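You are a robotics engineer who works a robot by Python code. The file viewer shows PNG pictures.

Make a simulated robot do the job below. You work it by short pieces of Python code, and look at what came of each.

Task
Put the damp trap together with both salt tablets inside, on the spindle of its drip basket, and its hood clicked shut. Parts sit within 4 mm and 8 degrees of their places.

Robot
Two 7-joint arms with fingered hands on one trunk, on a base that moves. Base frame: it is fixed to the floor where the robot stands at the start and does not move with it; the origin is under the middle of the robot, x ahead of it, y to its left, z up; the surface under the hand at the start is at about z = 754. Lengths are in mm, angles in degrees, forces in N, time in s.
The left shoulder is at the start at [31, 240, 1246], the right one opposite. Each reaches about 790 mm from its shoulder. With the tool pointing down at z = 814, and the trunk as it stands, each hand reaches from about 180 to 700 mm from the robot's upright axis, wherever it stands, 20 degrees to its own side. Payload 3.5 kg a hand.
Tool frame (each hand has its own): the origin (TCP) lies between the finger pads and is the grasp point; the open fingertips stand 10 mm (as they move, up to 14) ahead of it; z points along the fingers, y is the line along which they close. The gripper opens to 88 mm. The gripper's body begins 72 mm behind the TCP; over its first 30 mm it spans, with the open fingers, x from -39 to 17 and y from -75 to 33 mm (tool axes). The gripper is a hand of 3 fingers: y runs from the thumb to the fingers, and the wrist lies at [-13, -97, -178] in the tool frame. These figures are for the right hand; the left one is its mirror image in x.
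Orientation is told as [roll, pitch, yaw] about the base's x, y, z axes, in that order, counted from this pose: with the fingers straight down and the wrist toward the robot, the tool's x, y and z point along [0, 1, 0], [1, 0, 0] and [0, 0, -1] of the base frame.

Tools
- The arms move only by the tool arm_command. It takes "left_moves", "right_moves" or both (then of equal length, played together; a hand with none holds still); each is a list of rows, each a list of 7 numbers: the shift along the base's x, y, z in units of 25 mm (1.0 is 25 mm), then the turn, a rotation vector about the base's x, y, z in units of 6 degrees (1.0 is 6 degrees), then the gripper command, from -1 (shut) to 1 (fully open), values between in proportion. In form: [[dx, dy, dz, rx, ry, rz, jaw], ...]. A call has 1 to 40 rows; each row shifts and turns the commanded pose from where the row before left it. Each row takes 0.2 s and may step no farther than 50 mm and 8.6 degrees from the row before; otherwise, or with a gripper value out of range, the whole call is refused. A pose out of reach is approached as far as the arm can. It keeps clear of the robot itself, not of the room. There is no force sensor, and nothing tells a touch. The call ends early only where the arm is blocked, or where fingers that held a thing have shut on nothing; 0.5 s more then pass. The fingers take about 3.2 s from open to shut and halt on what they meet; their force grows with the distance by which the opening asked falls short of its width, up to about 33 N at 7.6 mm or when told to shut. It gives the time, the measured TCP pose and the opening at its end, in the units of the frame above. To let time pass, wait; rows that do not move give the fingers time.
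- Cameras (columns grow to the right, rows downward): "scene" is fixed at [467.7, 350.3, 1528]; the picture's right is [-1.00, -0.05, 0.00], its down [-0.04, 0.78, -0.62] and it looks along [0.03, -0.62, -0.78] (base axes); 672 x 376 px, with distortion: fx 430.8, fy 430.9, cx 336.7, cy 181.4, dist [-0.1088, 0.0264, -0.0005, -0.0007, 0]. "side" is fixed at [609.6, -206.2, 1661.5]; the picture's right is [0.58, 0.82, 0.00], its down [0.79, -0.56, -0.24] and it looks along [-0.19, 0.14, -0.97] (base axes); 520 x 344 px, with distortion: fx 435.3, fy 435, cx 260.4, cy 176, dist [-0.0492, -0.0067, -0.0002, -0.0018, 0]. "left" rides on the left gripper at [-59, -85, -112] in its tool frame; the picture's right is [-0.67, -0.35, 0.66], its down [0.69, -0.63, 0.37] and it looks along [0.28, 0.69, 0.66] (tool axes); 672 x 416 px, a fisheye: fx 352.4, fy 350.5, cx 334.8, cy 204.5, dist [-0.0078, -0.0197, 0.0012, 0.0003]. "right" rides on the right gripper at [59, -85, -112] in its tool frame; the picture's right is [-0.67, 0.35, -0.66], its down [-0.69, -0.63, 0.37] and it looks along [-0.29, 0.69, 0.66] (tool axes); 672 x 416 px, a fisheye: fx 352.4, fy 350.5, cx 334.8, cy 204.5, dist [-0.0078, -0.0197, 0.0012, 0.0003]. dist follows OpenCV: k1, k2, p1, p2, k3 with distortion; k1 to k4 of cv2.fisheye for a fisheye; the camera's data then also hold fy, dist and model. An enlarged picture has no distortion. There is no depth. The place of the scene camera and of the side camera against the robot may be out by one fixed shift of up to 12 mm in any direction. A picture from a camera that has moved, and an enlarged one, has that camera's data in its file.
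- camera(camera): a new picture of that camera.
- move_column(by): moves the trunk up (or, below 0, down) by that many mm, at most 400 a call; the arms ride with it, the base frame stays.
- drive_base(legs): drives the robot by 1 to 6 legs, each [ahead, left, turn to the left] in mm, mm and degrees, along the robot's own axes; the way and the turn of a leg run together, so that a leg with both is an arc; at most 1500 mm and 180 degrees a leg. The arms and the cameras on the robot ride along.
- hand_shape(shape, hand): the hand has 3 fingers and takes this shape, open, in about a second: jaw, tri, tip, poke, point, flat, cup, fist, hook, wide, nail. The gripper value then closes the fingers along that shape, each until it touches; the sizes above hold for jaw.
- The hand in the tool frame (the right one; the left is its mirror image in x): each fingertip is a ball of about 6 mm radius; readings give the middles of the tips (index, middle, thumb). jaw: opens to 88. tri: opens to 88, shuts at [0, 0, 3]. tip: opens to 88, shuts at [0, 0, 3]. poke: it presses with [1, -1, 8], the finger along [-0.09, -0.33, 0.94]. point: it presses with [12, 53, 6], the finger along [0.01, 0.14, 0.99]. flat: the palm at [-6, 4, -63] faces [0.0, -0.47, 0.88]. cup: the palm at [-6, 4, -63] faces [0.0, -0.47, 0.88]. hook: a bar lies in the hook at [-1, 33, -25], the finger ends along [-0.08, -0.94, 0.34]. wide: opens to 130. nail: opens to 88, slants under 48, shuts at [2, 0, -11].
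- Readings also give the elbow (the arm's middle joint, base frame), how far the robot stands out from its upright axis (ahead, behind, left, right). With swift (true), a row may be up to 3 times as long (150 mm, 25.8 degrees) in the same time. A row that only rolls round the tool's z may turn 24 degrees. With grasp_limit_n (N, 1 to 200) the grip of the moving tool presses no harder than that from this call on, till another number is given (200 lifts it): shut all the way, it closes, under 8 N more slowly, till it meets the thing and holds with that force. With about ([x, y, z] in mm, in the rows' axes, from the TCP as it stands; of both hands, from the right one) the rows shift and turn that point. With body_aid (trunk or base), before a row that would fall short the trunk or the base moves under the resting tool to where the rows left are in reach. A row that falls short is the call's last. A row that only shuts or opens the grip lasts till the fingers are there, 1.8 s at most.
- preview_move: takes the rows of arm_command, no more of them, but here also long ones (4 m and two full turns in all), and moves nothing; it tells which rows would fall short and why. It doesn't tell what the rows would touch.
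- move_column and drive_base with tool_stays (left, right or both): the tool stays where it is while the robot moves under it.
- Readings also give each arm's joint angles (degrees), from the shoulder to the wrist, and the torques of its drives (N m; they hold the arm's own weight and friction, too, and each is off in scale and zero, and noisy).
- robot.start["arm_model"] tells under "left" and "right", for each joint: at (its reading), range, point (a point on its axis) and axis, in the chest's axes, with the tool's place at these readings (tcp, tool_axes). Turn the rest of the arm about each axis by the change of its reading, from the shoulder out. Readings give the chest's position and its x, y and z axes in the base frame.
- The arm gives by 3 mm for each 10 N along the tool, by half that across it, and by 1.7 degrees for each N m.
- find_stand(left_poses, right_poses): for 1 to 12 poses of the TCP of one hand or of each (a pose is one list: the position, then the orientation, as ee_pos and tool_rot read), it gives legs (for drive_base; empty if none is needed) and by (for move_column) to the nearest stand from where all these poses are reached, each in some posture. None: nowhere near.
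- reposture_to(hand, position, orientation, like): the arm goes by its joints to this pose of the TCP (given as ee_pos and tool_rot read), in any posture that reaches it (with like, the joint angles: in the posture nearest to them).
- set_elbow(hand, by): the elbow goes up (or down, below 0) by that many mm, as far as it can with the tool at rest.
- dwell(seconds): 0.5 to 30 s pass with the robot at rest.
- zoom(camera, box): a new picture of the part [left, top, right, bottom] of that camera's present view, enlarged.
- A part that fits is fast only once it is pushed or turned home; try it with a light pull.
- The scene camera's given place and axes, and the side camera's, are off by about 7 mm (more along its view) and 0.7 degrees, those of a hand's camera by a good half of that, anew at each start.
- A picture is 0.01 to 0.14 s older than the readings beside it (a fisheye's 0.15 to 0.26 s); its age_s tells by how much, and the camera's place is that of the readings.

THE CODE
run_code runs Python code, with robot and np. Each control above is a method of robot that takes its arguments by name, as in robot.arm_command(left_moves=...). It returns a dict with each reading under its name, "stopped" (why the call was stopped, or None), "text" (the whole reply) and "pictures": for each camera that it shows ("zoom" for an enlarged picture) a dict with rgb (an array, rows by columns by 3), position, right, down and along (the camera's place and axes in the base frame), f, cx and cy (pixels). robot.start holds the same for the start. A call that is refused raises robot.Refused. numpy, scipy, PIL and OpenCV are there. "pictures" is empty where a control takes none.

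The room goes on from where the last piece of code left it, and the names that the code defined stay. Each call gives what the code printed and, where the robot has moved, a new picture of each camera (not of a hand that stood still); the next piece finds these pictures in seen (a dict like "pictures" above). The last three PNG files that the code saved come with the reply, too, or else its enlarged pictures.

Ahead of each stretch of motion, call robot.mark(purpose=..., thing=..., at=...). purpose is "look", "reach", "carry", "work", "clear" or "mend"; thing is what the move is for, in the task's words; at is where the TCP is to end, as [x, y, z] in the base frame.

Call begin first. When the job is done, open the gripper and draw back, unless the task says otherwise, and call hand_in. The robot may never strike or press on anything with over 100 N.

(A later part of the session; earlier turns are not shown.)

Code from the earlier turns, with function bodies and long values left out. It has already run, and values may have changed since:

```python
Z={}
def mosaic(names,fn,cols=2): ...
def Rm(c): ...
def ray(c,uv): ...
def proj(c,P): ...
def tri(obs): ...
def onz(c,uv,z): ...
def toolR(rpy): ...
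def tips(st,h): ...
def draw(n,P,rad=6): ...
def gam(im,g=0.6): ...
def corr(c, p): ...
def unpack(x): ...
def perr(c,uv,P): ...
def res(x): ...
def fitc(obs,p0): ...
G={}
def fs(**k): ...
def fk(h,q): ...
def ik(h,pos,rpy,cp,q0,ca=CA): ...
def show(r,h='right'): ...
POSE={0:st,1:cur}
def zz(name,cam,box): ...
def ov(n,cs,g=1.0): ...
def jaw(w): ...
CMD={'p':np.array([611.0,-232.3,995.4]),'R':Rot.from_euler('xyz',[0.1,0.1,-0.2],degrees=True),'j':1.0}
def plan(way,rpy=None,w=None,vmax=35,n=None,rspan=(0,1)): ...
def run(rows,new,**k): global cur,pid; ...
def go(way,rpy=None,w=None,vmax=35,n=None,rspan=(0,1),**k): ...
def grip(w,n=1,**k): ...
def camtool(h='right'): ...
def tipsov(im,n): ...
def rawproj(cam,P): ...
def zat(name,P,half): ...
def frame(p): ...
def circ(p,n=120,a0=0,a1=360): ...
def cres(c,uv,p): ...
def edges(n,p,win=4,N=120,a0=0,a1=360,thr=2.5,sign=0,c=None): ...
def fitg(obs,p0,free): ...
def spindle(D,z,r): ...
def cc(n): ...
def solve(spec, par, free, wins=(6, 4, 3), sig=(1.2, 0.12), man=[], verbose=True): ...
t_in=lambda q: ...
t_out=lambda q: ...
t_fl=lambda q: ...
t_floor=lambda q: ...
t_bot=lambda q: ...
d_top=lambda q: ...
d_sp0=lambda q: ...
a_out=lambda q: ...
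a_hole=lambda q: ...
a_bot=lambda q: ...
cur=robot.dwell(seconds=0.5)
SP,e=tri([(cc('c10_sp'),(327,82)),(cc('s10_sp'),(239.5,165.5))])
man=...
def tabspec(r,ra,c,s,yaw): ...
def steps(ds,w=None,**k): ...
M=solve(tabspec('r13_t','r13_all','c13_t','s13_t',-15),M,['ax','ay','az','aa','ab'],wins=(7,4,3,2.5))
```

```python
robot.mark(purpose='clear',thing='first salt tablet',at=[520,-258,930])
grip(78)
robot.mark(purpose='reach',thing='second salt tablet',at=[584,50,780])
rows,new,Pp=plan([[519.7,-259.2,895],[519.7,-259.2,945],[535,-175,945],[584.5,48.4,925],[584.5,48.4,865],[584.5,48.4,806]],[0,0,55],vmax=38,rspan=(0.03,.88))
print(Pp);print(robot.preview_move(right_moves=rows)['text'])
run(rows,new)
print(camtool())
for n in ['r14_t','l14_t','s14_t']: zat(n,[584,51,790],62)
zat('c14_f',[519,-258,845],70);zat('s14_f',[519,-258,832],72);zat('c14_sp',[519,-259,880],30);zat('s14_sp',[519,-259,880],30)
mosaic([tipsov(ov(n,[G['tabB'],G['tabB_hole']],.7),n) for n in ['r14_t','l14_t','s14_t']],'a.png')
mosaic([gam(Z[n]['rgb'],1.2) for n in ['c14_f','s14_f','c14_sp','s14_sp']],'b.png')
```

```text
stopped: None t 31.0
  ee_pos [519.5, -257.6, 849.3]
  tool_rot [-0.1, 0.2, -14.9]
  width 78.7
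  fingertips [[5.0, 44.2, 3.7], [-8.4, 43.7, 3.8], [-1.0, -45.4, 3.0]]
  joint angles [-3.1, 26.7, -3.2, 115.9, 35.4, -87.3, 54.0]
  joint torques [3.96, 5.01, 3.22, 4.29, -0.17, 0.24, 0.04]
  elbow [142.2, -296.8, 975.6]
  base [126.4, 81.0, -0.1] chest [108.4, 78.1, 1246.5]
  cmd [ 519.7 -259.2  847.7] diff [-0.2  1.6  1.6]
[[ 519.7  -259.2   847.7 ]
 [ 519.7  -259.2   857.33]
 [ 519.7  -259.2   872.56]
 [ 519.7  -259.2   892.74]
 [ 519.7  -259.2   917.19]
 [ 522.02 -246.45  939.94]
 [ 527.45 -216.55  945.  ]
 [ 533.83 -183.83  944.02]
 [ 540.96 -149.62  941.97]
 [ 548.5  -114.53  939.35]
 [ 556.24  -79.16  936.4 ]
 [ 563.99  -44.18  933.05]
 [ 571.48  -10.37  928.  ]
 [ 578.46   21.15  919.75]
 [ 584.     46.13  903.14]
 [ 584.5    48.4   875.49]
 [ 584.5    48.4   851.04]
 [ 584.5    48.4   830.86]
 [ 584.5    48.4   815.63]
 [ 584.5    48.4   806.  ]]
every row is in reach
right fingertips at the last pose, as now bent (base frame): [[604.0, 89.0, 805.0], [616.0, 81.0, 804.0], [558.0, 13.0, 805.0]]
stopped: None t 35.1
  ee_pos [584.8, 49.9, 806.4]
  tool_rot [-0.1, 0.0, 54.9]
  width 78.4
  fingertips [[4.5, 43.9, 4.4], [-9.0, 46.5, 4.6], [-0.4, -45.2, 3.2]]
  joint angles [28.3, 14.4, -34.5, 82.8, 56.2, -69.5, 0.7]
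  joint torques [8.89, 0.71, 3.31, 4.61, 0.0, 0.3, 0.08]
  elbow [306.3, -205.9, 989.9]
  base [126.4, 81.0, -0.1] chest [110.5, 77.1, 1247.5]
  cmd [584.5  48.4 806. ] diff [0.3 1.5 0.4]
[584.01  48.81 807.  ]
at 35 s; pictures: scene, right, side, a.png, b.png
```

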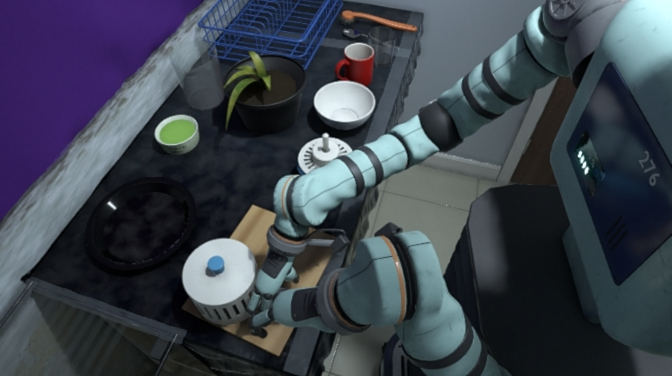

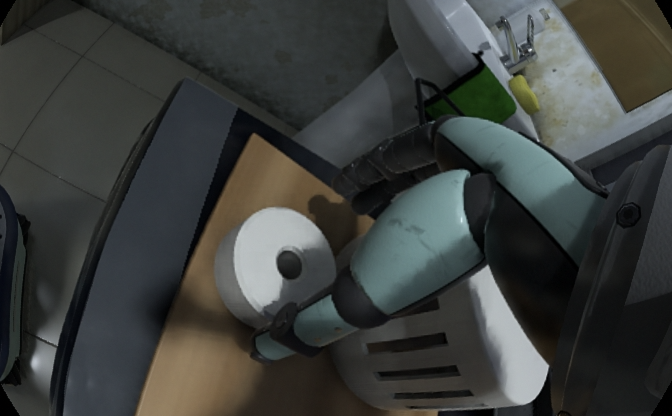

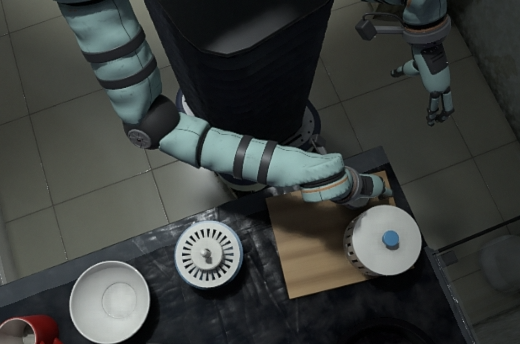

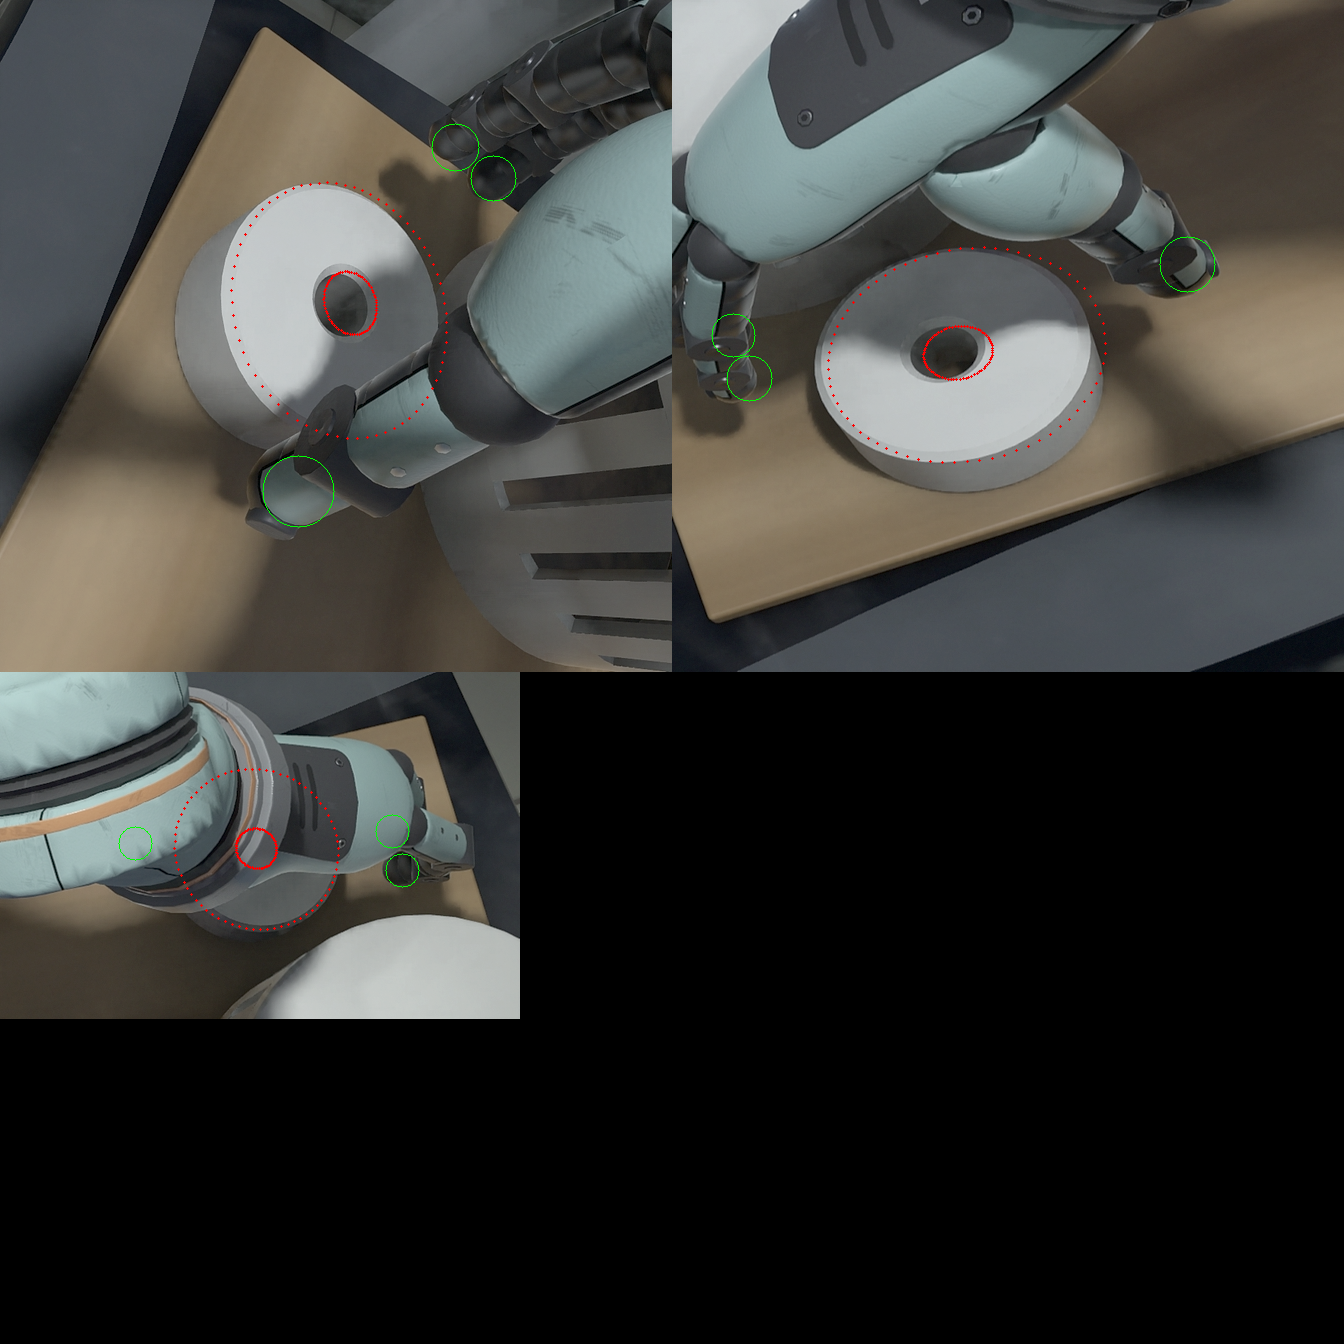

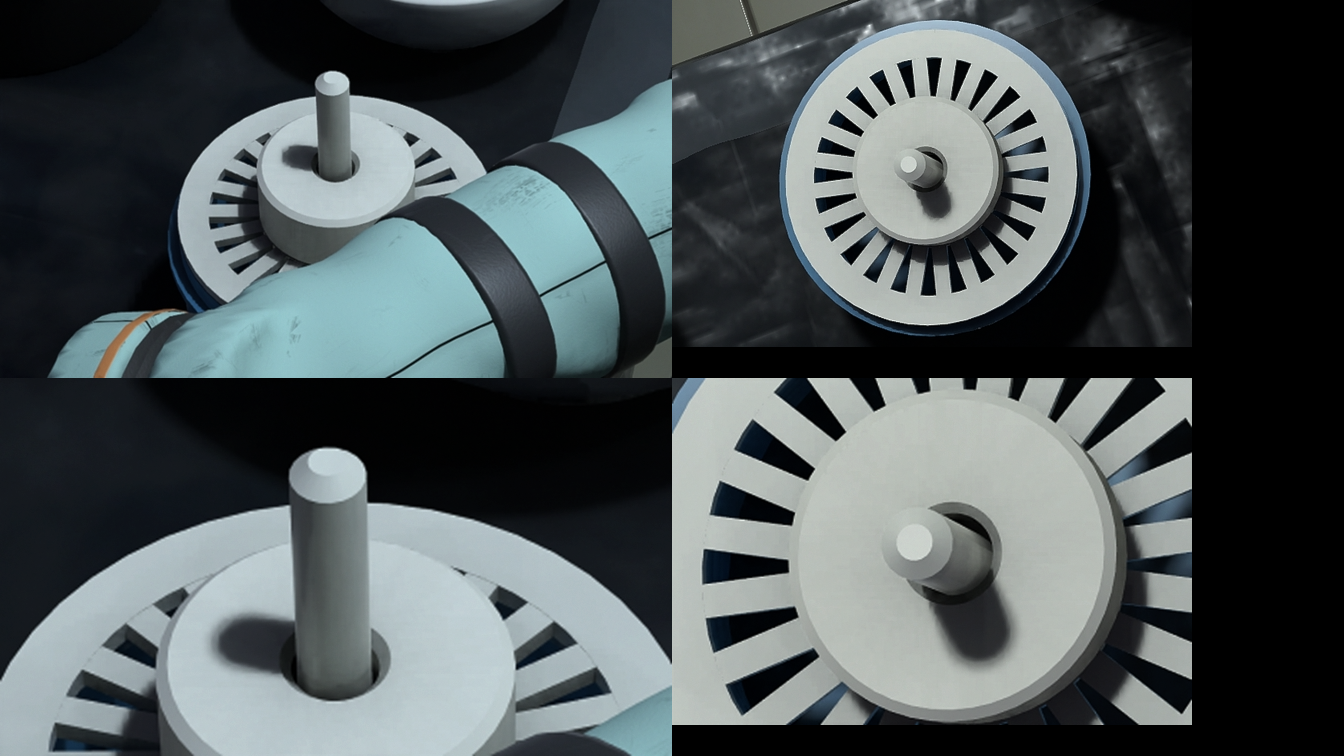

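```python
pB=onz(cc('r14_t'),(341.5,302),785.8);pA=onz(cc('r10_t'),(368.5,302),785.8)
def tcp_of(n,s):
    return Z[n]['position']-toolR(s['right_tool_rot'])@np.array([59,-85,-112])
sA=POSE[Z['r10_t']['pose']]
iA=toolR(sA['right_tool_rot']).T@(pA-tcp_of('r10_t',sA));Rt=toolR(cur['right_tool_rot']);iB=Rt.T@(pB-tcp_of('r14_t',cur))
d=Rt@(iB-iA);print(pB,pA,iA,iB,d)
d[:2]=np.clip(d[:2],-2.5,2.5)
rows,new,Pp=plan([CMD['p']+[d[0],d[1],-26.8]],vmax=13)
rows.append([0,0,0,0,0,0,-1]);new['j']=-1
run(rows,new,grasp_limit_n=14)
for n in ['r15_t','l15_t','s15_t']: zat(n,[584,51,780],55)
mosaic([tipsov(ov(n,[G['tabB'],G['tabB_hole']],.7),n) for n in ['r15_t','l15_t','s15_t']],'a.png')
```

```text
[581.48  50.73 785.8 ] [607.25 -55.4  785.8 ] [ 1.12  2.53 -5.4 ] [ 3.2   0.12 21.2 ] [ -3.05  -0.8  -26.6 ]
stopped: None t 38.1
  ee_pos [580.9, 48.9, 782.5]
  tool_rot [-0.1, 0.0, 54.9]
  width 48.9
  fingertips [[5.2, 29.1, 3.2], [-11.1, 30.7, 3.3], [1.3, -32.9, 2.0]]
  joint angles [27.3, 13.6, -35.4, 79.0, 54.7, -64.7, -2.8]
  joint torques [9.61, 0.43, 3.31, 4.53, 0.08, 0.42, 0.06]
  elbow [300.2, -202.9, 983.1]
  base [126.4, 81.0, -0.1] chest [110.6, 77.1, 1247.5]
  cmd [582.   47.6 779.2] diff [-1.1  1.3  3.3]
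at 38 s; pictures: scene, right, side, a.png
```

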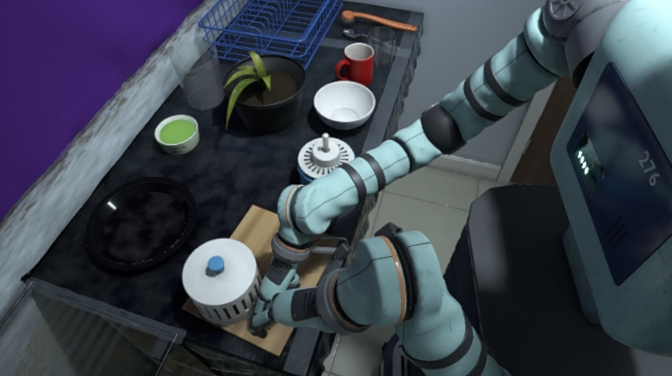

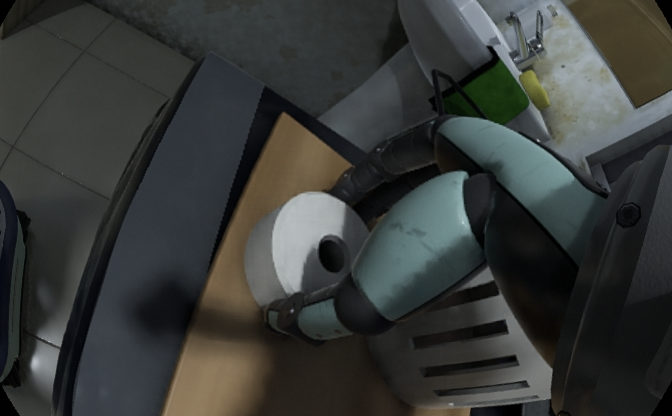

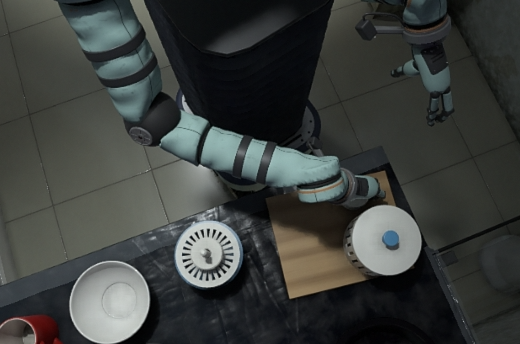

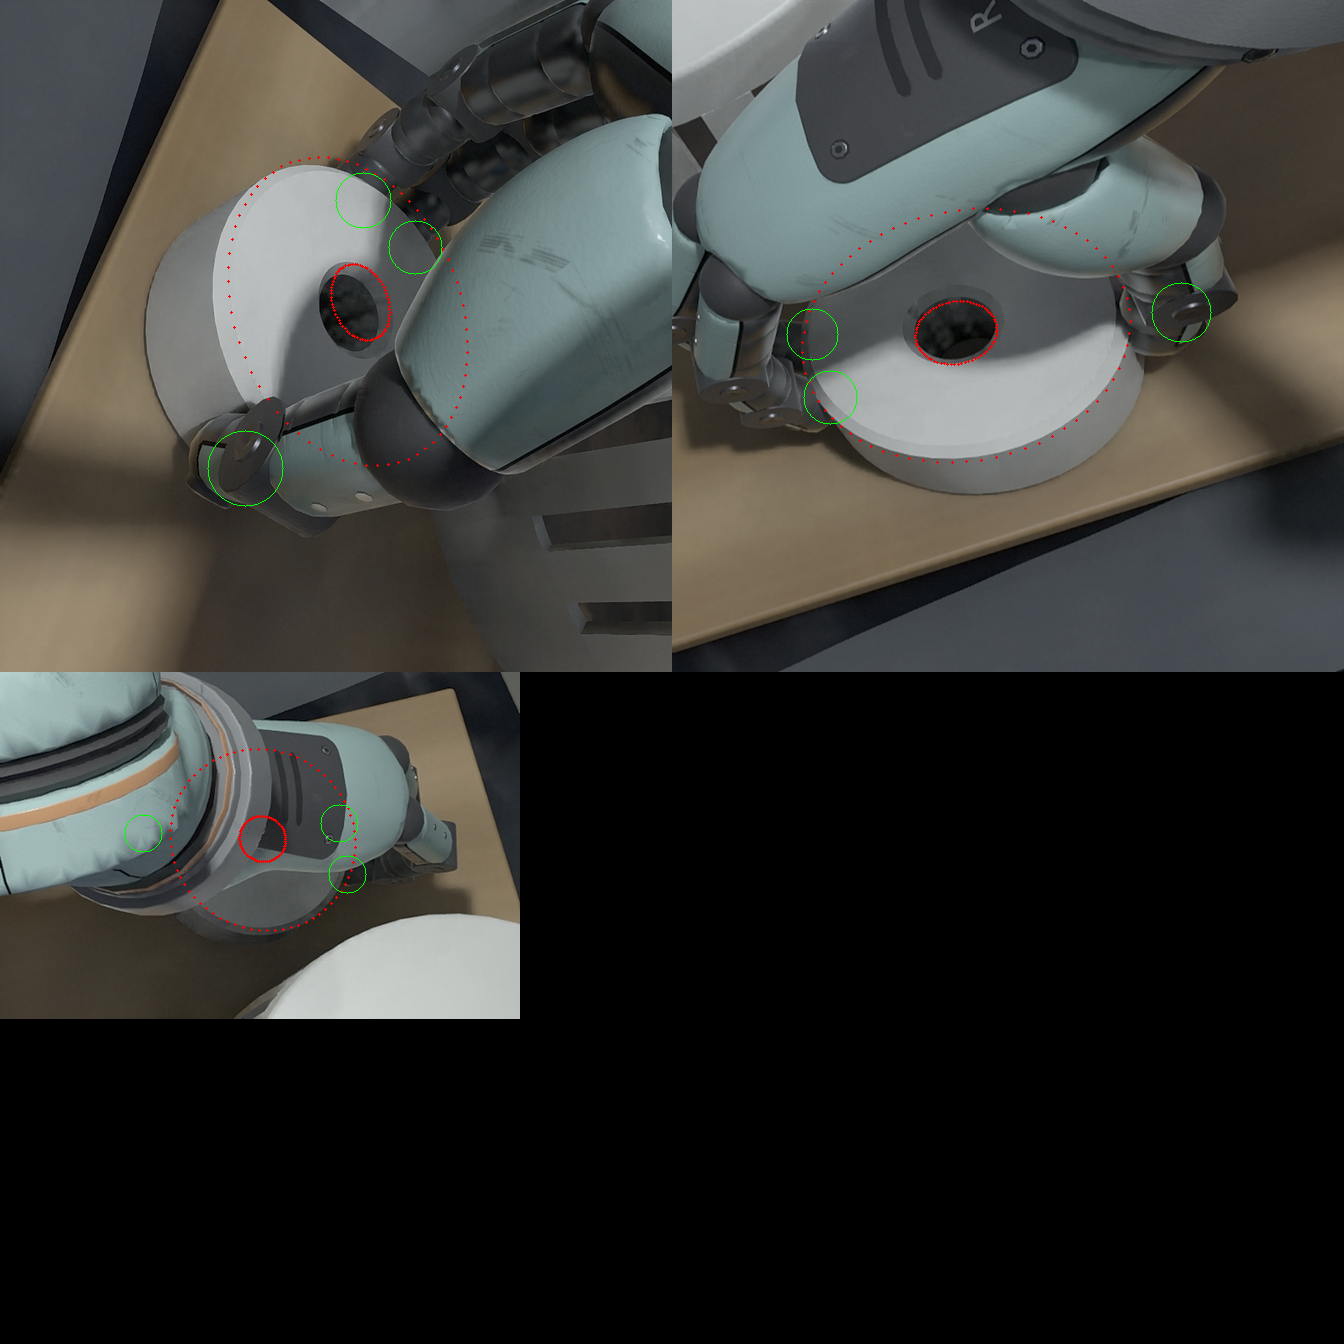

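```python
SP,e=tri([(cc('c14_sp'),(326.5,84)),(cc('s14_sp'),(242,164))]);print(SP,e)
tgt=np.array([521.0,-258.4,925.5])
robot.mark(purpose='carry',thing='second salt tablet',at=[float(SP[0]),float(SP[1]),876])
rows,new,Pp=plan([[581,47.6,860],[565,-30,950],[tgt[0],tgt[1],958],tgt],[0,0,10],vmax=38,rspan=(.2,.93))
print(Pp);print(robot.preview_move(right_moves=rows)['text'])
run(rows,new)
for n in ['r16_t','c16_t','s16_t']: zat(n,[519,-259,915],48)
zz('r16_all','right',[90,160,390,416])
M.update(ax=SP[0],ay=SP[1],az=932.5,aa=0,ab=0,dx=SP[0],dy=SP[1],dz=832,da=0,db=0)
mosaic([ov(n,[f(M) for f in (a_out,a_hole,a_bot,d_top,d_sp0)]+[np.r_[SP,3]],.7) for n in ['r16_t','r16_all','s16_t','c16_t']],'a.png')
```

```text
[ 519.4 -259.2  902.4] [np.float64(0.5), np.float64(0.5)]
[[ 582.     47.6   779.2 ]
 [ 581.84   47.44  789.55]
 [ 581.43   46.4   806.48]
 [ 580.57   43.33  828.88]
 [ 578.93   36.52  855.32]
 [ 576.16   23.91  883.61]
 [ 571.95    3.66  910.46]
 [ 566.12  -25.4   930.42]
 [ 559.44  -59.36  942.83]
 [ 552.54  -94.82  949.87]
 [ 545.76 -129.87  953.32]
 [ 539.33 -163.23  954.42]
 [ 533.44 -193.81  953.74]
 [ 528.3  -220.51  950.83]
 [ 524.17 -241.93  944.92]
 [ 521.59 -255.32  935.18]
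 [ 521.   -258.4   925.5 ]]
every row is in reach
right fingertips at the last pose, as now bent (base frame): [[547.0, -247.0, 924.0], [551.0, -262.0, 924.0], [487.0, -262.0, 925.0]]
stopped: None t 41.8
  ee_pos [521.1, -255.5, 925.2]
  tool_rot [-0.2, 0.0, 10.1]
  width 48.3
  fingertips [[5.2, 29.1, 3.2], [-8.9, 29.7, 2.9], [0.4, -34.1, 2.5]]
  joint angles [0.3, 39.5, 2.4, 121.5, 64.9, -90.9, 35.4]
  joint torques [4.68, 6.33, 4.46, 3.84, -0.11, 0.31, 0.09]
  elbow [163.5, -353.8, 1015.8]
  base [126.4, 81.0, -0.1] chest [108.2, 76.4, 1249.0]
  cmd [ 521.  -258.4  925.5] diff [ 0.1  2.9 -0.3]
at 42 s; pictures: scene, right, side, a.png
```

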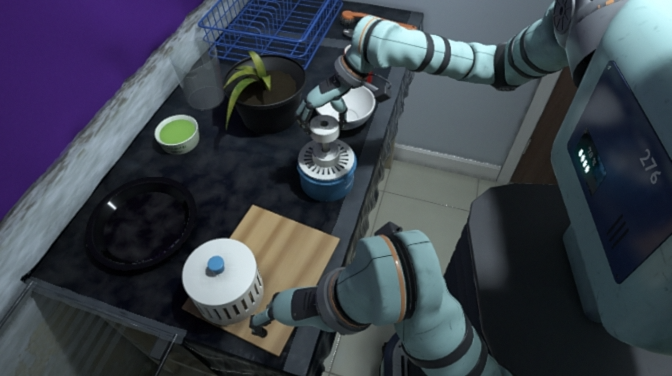

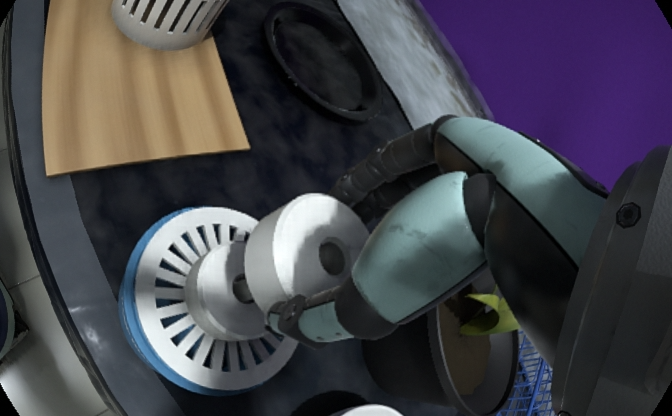

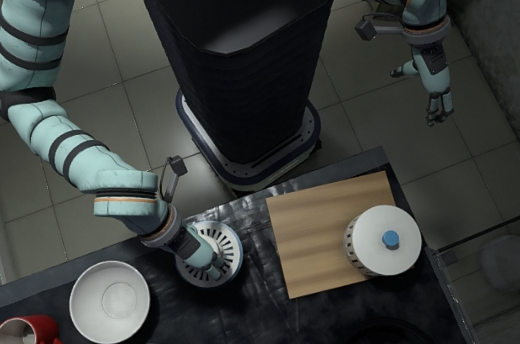

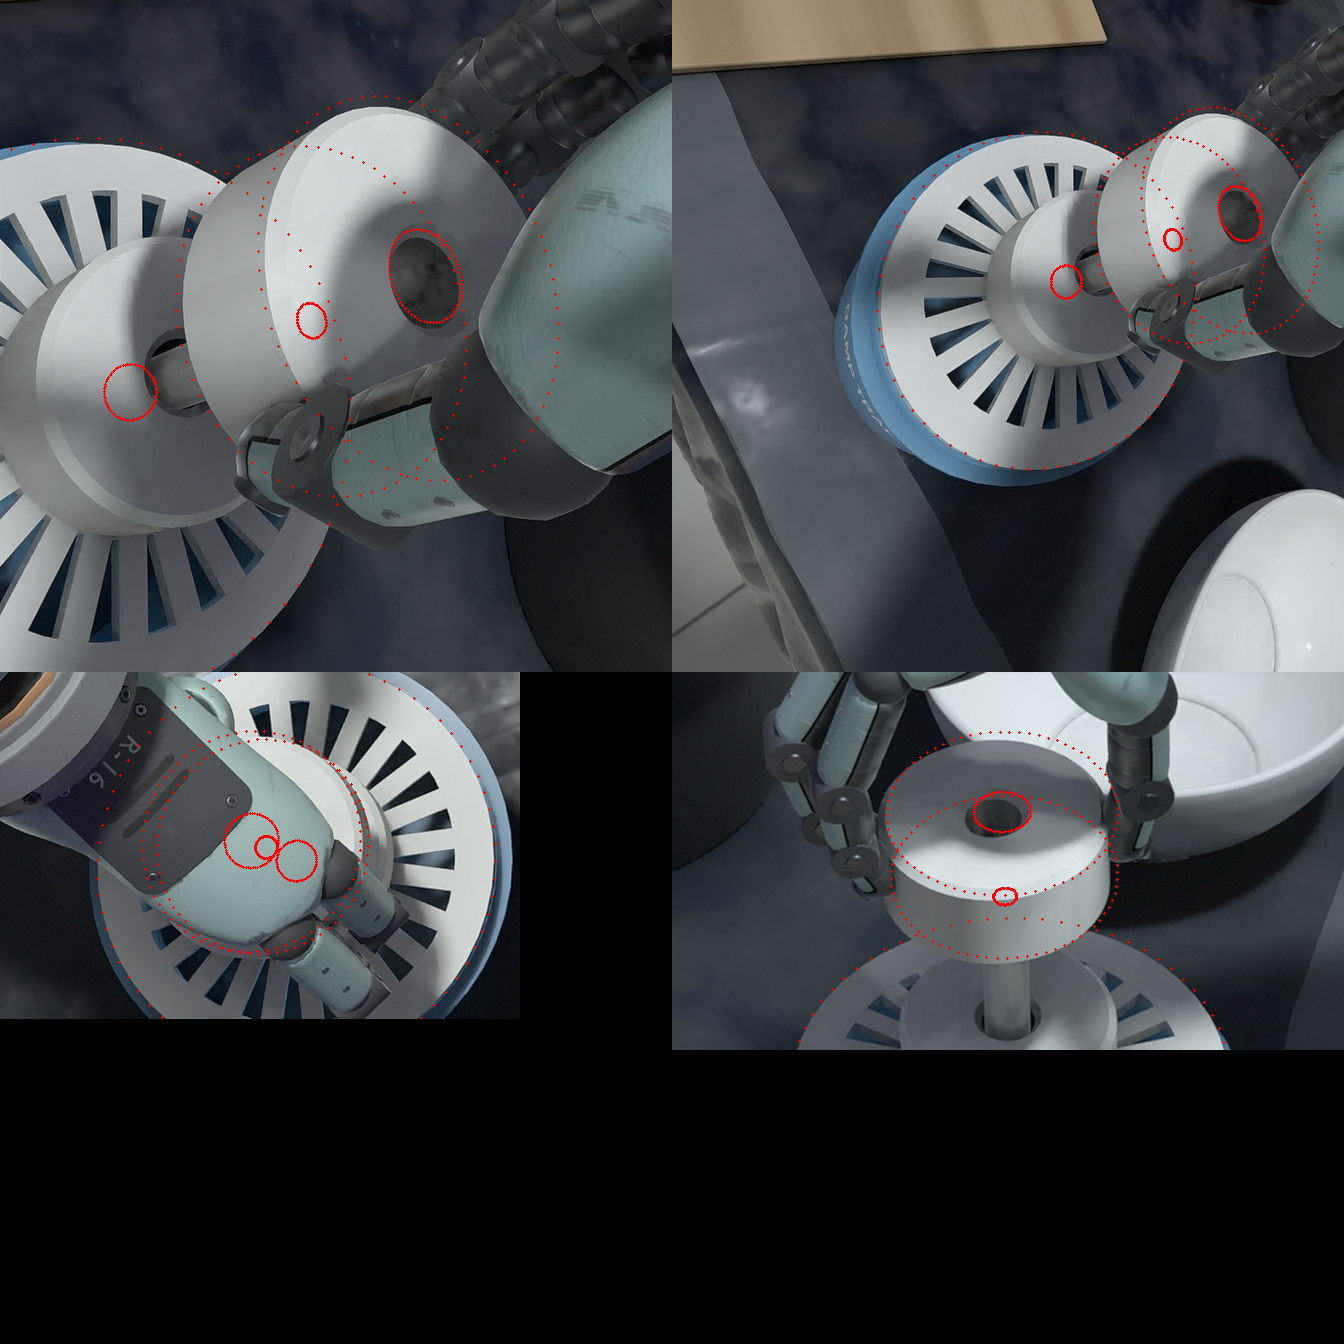

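```python
man=[('r16_t',a_hole,[(390,275),(418,237),(461,295),(436,330)]),('r16_t',a_out,[(265,250),(378,107),(490,172),(295,365)]),('r16_t',a_bot,[(183,305),(215,415),(205,215)]),
('c16_t',a_out,[(212,148),(323,68),(323,229),(434,148)]),('c16_t',a_hole,[(297,146),(324,127),(351,146),(324,166)]),('s16_t',a_out,[(356,165),(290,73),(250,281)]),
('r16_all',d_top,[(209,305),(360,135),(360,470),(490,395)])]
M=solve([],M,['ax','ay','az'],wins=(0,),man=man)
M=solve(tabspec('r16_t','r16_all','c16_t','s16_t',10),M,['ax','ay','az','aa','ab'],wins=(4,3,2.5))
print('bottom centre',a_bot(M))
mosaic([ov(n,[f(M) for f in (a_out,a_hole,a_bot,d_top,d_sp0)]+[np.r_[SP,3]],.7) for n in ['r16_t','r16_all','s16_t','c16_t']],'a.png')
```

```text
{'ax': 520.89, 'ay': -260.23, 'az': 929.13}
{('r', 18): array([-1.39, -0.3 , -1.08,  0.11,  0.22,  0.  ])}
[('r16_t', 4, 0.19), ('r16_t', 4, 0.47), ('r16_t', 3, 0.09), ('c16_t', 4, 0.55), ('c16_t', 4, 0.19), ('s16_t', 3, 1.32), ('r16_all', 4, 0.27)]
{'ax': 521.77, 'ay': -259.29, 'az': 930.06, 'aa': 0.96, 'ab': 0.17}
{('r', 18): array([-0.23, -2.12, -1.48, -0.05, -0.05, -0.52])}
[('r16_t', 49, 0.07), ('r16_t', 70, 0.07), ('r16_t', 39, 0.04), ('c16_t', 84, 0.06), ('c16_t', 29, 0.07), ('c16_t', 34, 0.1), ('s16_t', 26, 0.46), ('r16_all', 90, 0.07)]
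bottom centre [ 521.7  -258.91  907.57   28.89    0.96    0.17]
at 42 s; pictures: a.png
```

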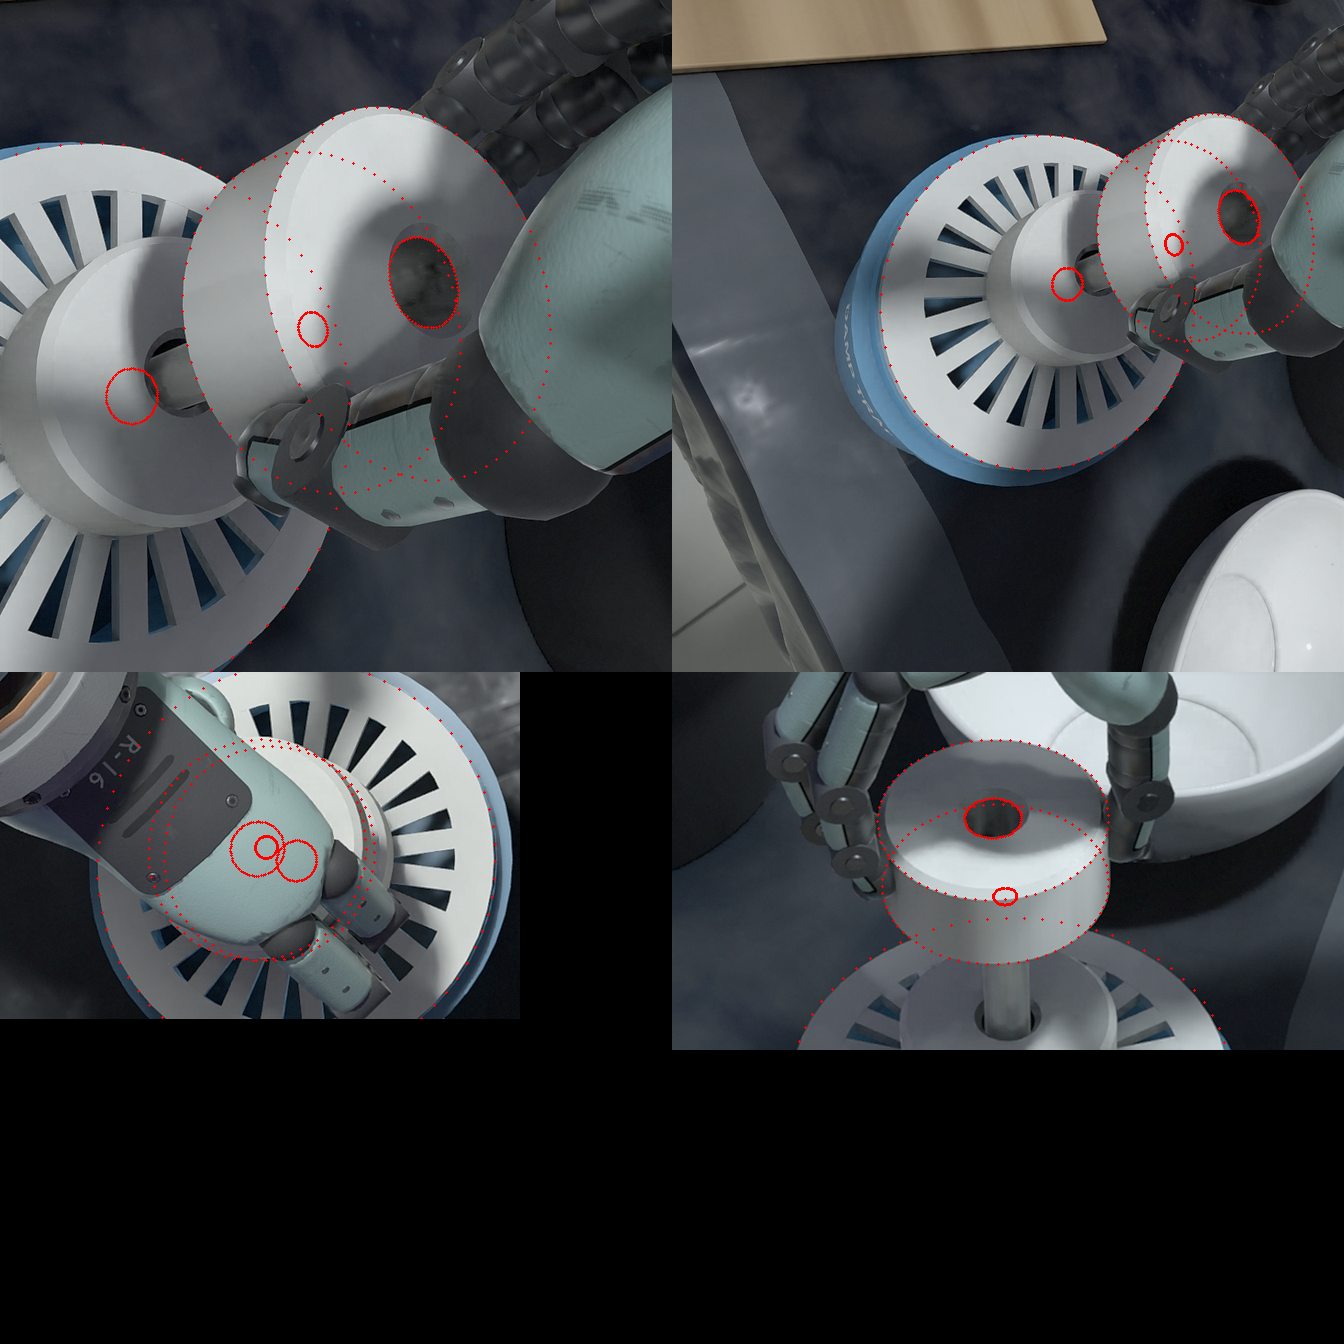

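```python
steps([[-2.0,-.2,-1.2],[-.3,0,-2.8],[0,0,-4],[0,0,-5],[0,0,-5]])
for n in ['r17_t','c17_t','s17_t']: zat(n,[519,-259,897],48)
zz('r17_all','right',[90,160,390,416])
M.update(ax=SP[0],ay=SP[1],az=912)
M=solve(tabspec('r17_t','r17_all','c17_t','s17_t',10),M,['ax','ay','az','aa','ab'],wins=(7,4,3,2.5))
mosaic([ov(n,[f(M) for f in (a_out,a_hole,a_bot,d_top)]+[np.r_[SP,3]],.7) for n in ['r17_t','c17_t']],'a.png')
ok=abs(M['az']-912)<2.5 and np.hypot(M['ax']-SP[0],M['ay']-SP[1])<2 and cur['right_joint torques'][3]>2.8
print(ok)
if ok:
    dz=M['az']-881.0
    steps([[0.5*(SP[0]-M['ax']),0.5*(SP[1]-M['ay']),-.23*dz],[0,0,-.32*dz],[0,0,-.28*dz],[0,0,-.17*dz]])
    for n in ['r18_t','c18_t','s18_t']: zat(n,[519,-259,866],52)
    zz('r18_all','right',[90,140,400,416])
    M.update(ax=SP[0],ay=SP[1],az=881)
    M=solve(tabspec('r18_t','r18_all','c18_t','s18_t',10),M,['ax','ay','az','aa','ab'],wins=(7,4,3,2.5))
    mosaic([ov(n,[f(M) for f in (a_out,a_hole,d_top)]+[np.r_[SP,3]],.7) for n in ['r18_t','c18_t']],'b.png')
```

```text
stopped: None t 43.1
  ee_pos [518.6, -258.3, 909.3]
  tool_rot [-0.2, -0.1, 10.1]
  width 48.5
  fingertips [[5.2, 29.1, 3.2], [-8.9, 29.7, 2.9], [0.6, -32.9, 2.8]]
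  joint angles [-1.5, 38.3, 2.0, 120.2, 62.5, -87.5, 32.5]
  joint torques [3.79, 6.37, 4.42, 3.43, -0.21, 0.26, 0.01]
  elbow [157.6, -350.6, 1010.4]
  base [126.4, 81.0, -0.1] chest [108.1, 76.5, 1249.0]
  cmd [ 518.7 -258.6  907.5] diff [-0.1  0.3  1.8]
{'ax': 517.7, 'ay': -259.68, 'az': 915.07, 'aa': 1.68, 'ab': -0.38}
{('r', 19): array([-0.28, -2.41, -1.72, -0.01,  0.62, -0.07])}
[('r17_t', 49, 0.07), ('r17_t', 70, 0.12), ('r17_t', 40, 0.09), ('c17_t', 86, 0.13), ('c17_t', 30, 0.11), ('c17_t', 37, 0.18), ('s17_t', 26, 0.3), ('r17_all', 85, 0.09)]
False
at 43 s; pictures: scene, right, side, a.png
```

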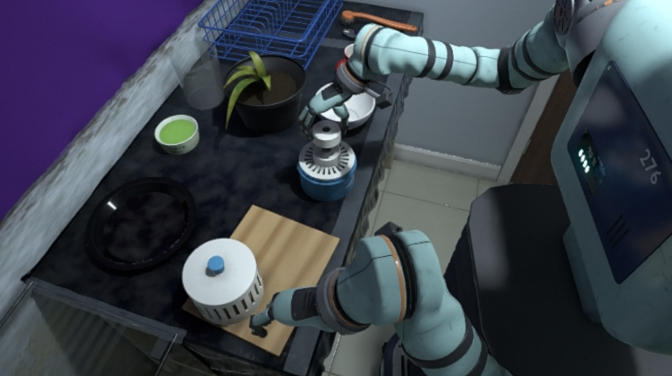

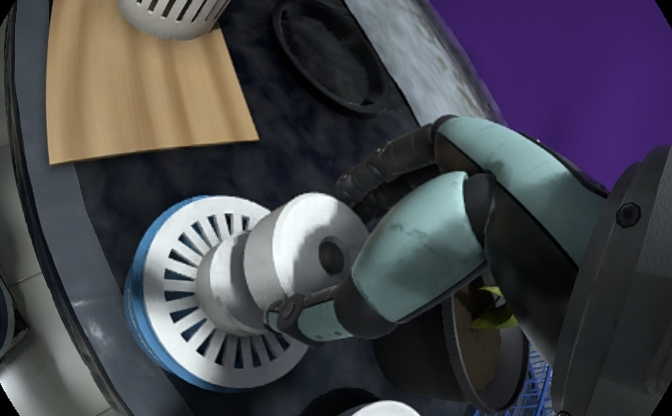

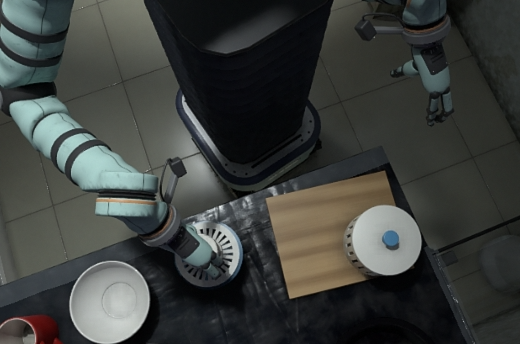

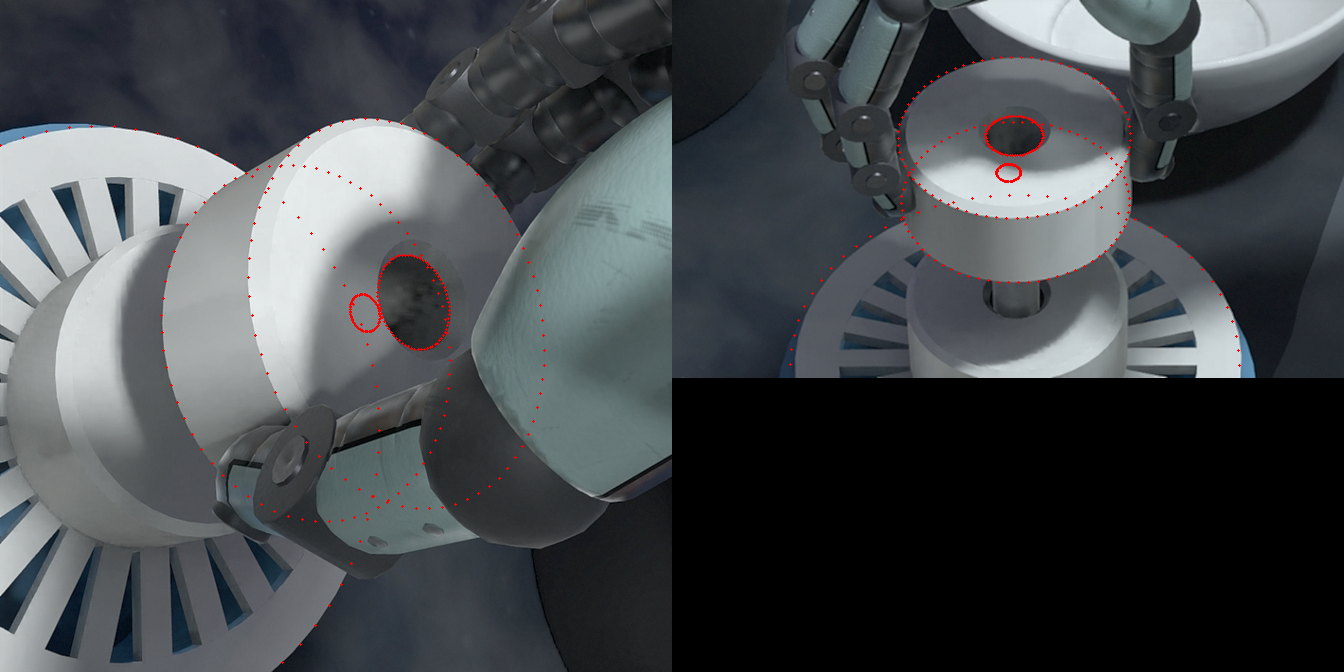

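```python
steps([[1.0,.4,-6],[0,0,-10.5],[0,0,-10.5],[0,0,-6.3]])
for n in ['r18_t','c18_t','s18_t']: zat(n,[519,-259,866],52)
zz('r18_all','right',[90,140,400,416])
M.update(ax=SP[0],ay=SP[1],az=881.3,aa=.5,ab=0)
M=solve(tabspec('r18_t','r18_all','c18_t','s18_t',10),M,['ax','ay','az','aa','ab'],wins=(8,5,3,2.5))
mosaic([ov(n,[f(M) for f in (a_out,a_hole,d_top)]+[np.r_[SP,3]],.7) for n in ['r18_t','c18_t']],'b.png')
```

```text
stopped: None t 44.3
  ee_pos [517.7, -257.8, 878.2]
  tool_rot [-0.3, -0.1, 10.1]
  width 48.5
  fingertips [[5.2, 29.1, 3.2], [-8.9, 29.7, 2.9], [0.6, -32.9, 2.8]]
  joint angles [-2.8, 36.0, 0.1, 116.2, 57.8, -81.4, 27.7]
  joint torques [2.32, 5.91, 2.79, 2.28, 0.09, -0.21, 0.05]
  elbow [147.7, -340.5, 1002.8]
  base [126.4, 81.0, -0.1] chest [107.3, 77.9, 1248.1]
  cmd [ 519.7 -258.2  874.2] diff [-2.   0.4  4. ]
{'ax': 518.3, 'ay': -259.49, 'az': 883.56, 'aa': -0.05, 'ab': 0.17}
{('r', 20): array([ 0.49, -1.4 , -0.3 , -0.03,  0.07, -0.3 ])}
[('r18_t', 33, 0.04), ('r18_t', 66, 0.04), ('r18_t', 40, 0.08), ('c18_t', 85, 0.05), ('c18_t', 21, 0.14), ('c18_t', 32, 0.17), ('s18_t', 28, 0.29), ('r18_all', 87, 0.07)]
at 44 s; pictures: scene, right, side, b.png
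```

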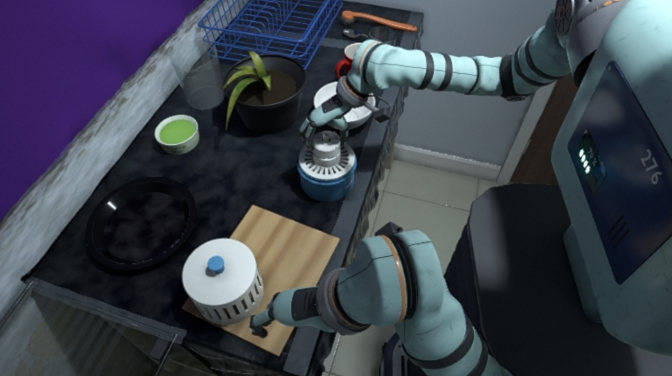

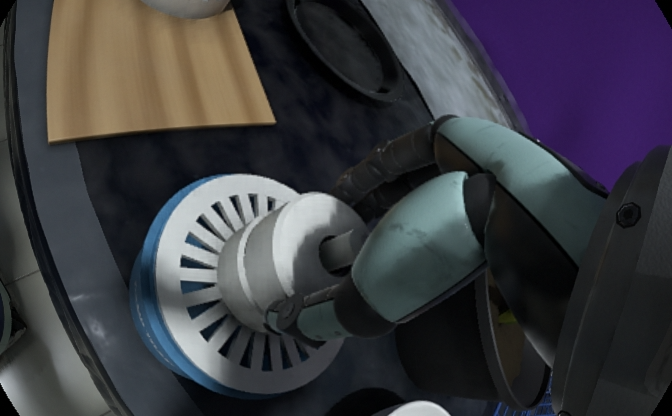

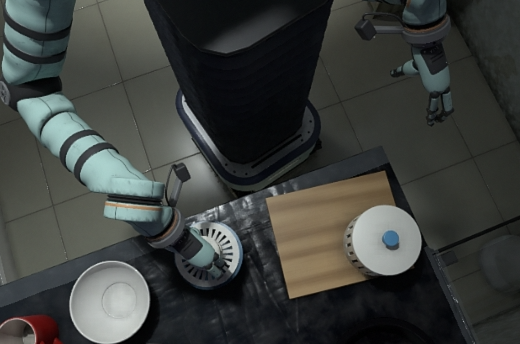

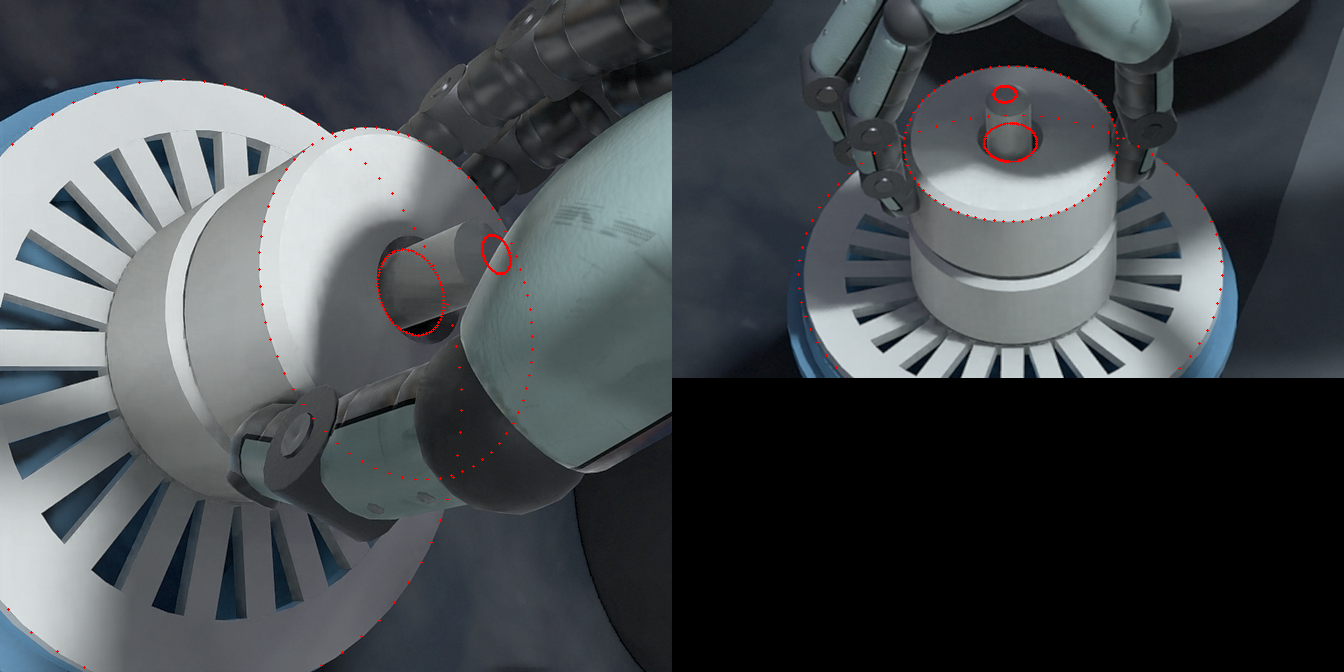

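```python
print(fitg([('l_knob',[(422,358),(408,400),(380,430),(345,447)]),('r7_all',[(528,174),(540,200),(566,221)]),('c_hood',[(338,143),(315,166),(292,155)])],[686.8,25.4,854,11],[0,1,2,3]))
print('knob now',tri([(cc(zat('c19_k',[687,25,870],40) and 'c19_k'),proj(cc('c19_k'),[686.5,25.5,880])[0]),(cc(zat('s19_k',[687,25,870],40) and 's19_k'),proj(cc('s19_k'),[686.5,25.5,880])[0])]) and '')
robot.mark(purpose='clear',thing='second salt tablet',at=[520,-258,935])
grip(78)
robot.mark(purpose='reach',thing='hood',at=[686,25,867])
rows,new,Pp=plan([[519.7,-258.2,915],[519.7,-258.2,948],[560,-190,950],[686.8,23.2,950],[686.8,23.2,900]],[0,0,22],vmax=38,rspan=(0.1,.9))
for r_ in rows[5:]: r_[6]=jaw(48)
new['j']=jaw(48)
print(Pp);print(robot.preview_move(right_moves=rows)['text'])
run(rows,new)
print(camtool())
for n in ['r19_k','l19_k','c19_k','s19_k']: zat(n,[687,25,880],48)
mosaic([tipsov(ov(n,[G['knob'],G['hood_top']],.7),n) for n in ['r19_k','l19_k','s19_k','c19_k']],'a.png')
zat('c19_f',[519,-258,845],75);zat('s19_f',[519,-258,832],72)
mosaic([ov(n,[t_fl(M),d_top(M)],1.1) for n in ['c19_f','s19_f']],'b.png')
```

```text
(array([687.45,  24.84, 857.67,  10.86]), np.float64(0.4381738291901658))
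knob now 
stopped: None t 45.7
  ee_pos [518.9, -258.1, 876.0]
  tool_rot [-0.2, 0.0, 10.1]
  width 78.4
  fingertips [[4.5, 44.9, 3.1], [-10.4, 44.5, 3.2], [0.8, -45.5, 2.9]]
  joint angles [-2.9, 35.9, 0.1, 116.1, 57.7, -81.3, 27.6]
  joint torques [3.44, 6.67, 4.18, 3.8, -0.05, 0.35, 0.04]
  elbow [145.0, -340.5, 1002.5]
  base [126.4, 81.0, -0.1] chest [108.4, 77.8, 1246.8]
  cmd [ 519.7 -258.2  874.2] diff [-0.8  0.1  1.8]
[[ 519.7  -258.2   874.2 ]
 [ 519.7  -258.2   884.17]
 [ 519.7  -258.2   900.52]
 [ 519.7  -258.2   922.34]
 [ 524.8  -249.57  944.18]
 [ 539.78 -224.21  949.  ]
 [ 556.47 -196.04  949.52]
 [ 574.12 -166.31  949.79]
 [ 592.24 -135.8   949.93]
 [ 610.38 -105.3   949.99]
 [ 628.05  -75.59  949.93]
 [ 644.76  -47.48  948.27]
 [ 659.93  -21.97  943.91]
 [ 672.77   -0.4   935.98]
 [ 681.95   15.04  923.84]
 [ 686.11   22.05  909.85]
 [ 686.8    23.2   900.  ]]
every row is in reach
right fingertips at the last pose, as now bent (base frame): [[725.0, 46.0, 899.0], [731.0, 32.0, 899.0], [643.0, 7.0, 899.0]]
stopped: None t 49.4
  ee_pos [687.4, 25.6, 903.7]
  tool_rot [-0.2, -0.1, 22.0]
  width 47.2
  fingertips [[4.9, 29.9, 3.1], [-9.8, 29.3, 2.3], [0.3, -30.2, 3.5]]
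  joint angles [42.3, 12.8, -29.3, 78.7, 44.2, -82.1, 40.8]
  joint torques [11.81, 1.48, 3.48, 4.39, -0.19, 0.32, 0.08]
  elbow [370.0, -189.5, 1034.1]
  base [126.4, 81.0, -0.1] chest [109.5, 78.4, 1247.7]
  cmd [686.8  23.2 900. ] diff [0.6 2.4 3.7]
[685.14  24.15 904.16]
at 49 s; pictures: scene, right, side, a.png, b.png
```

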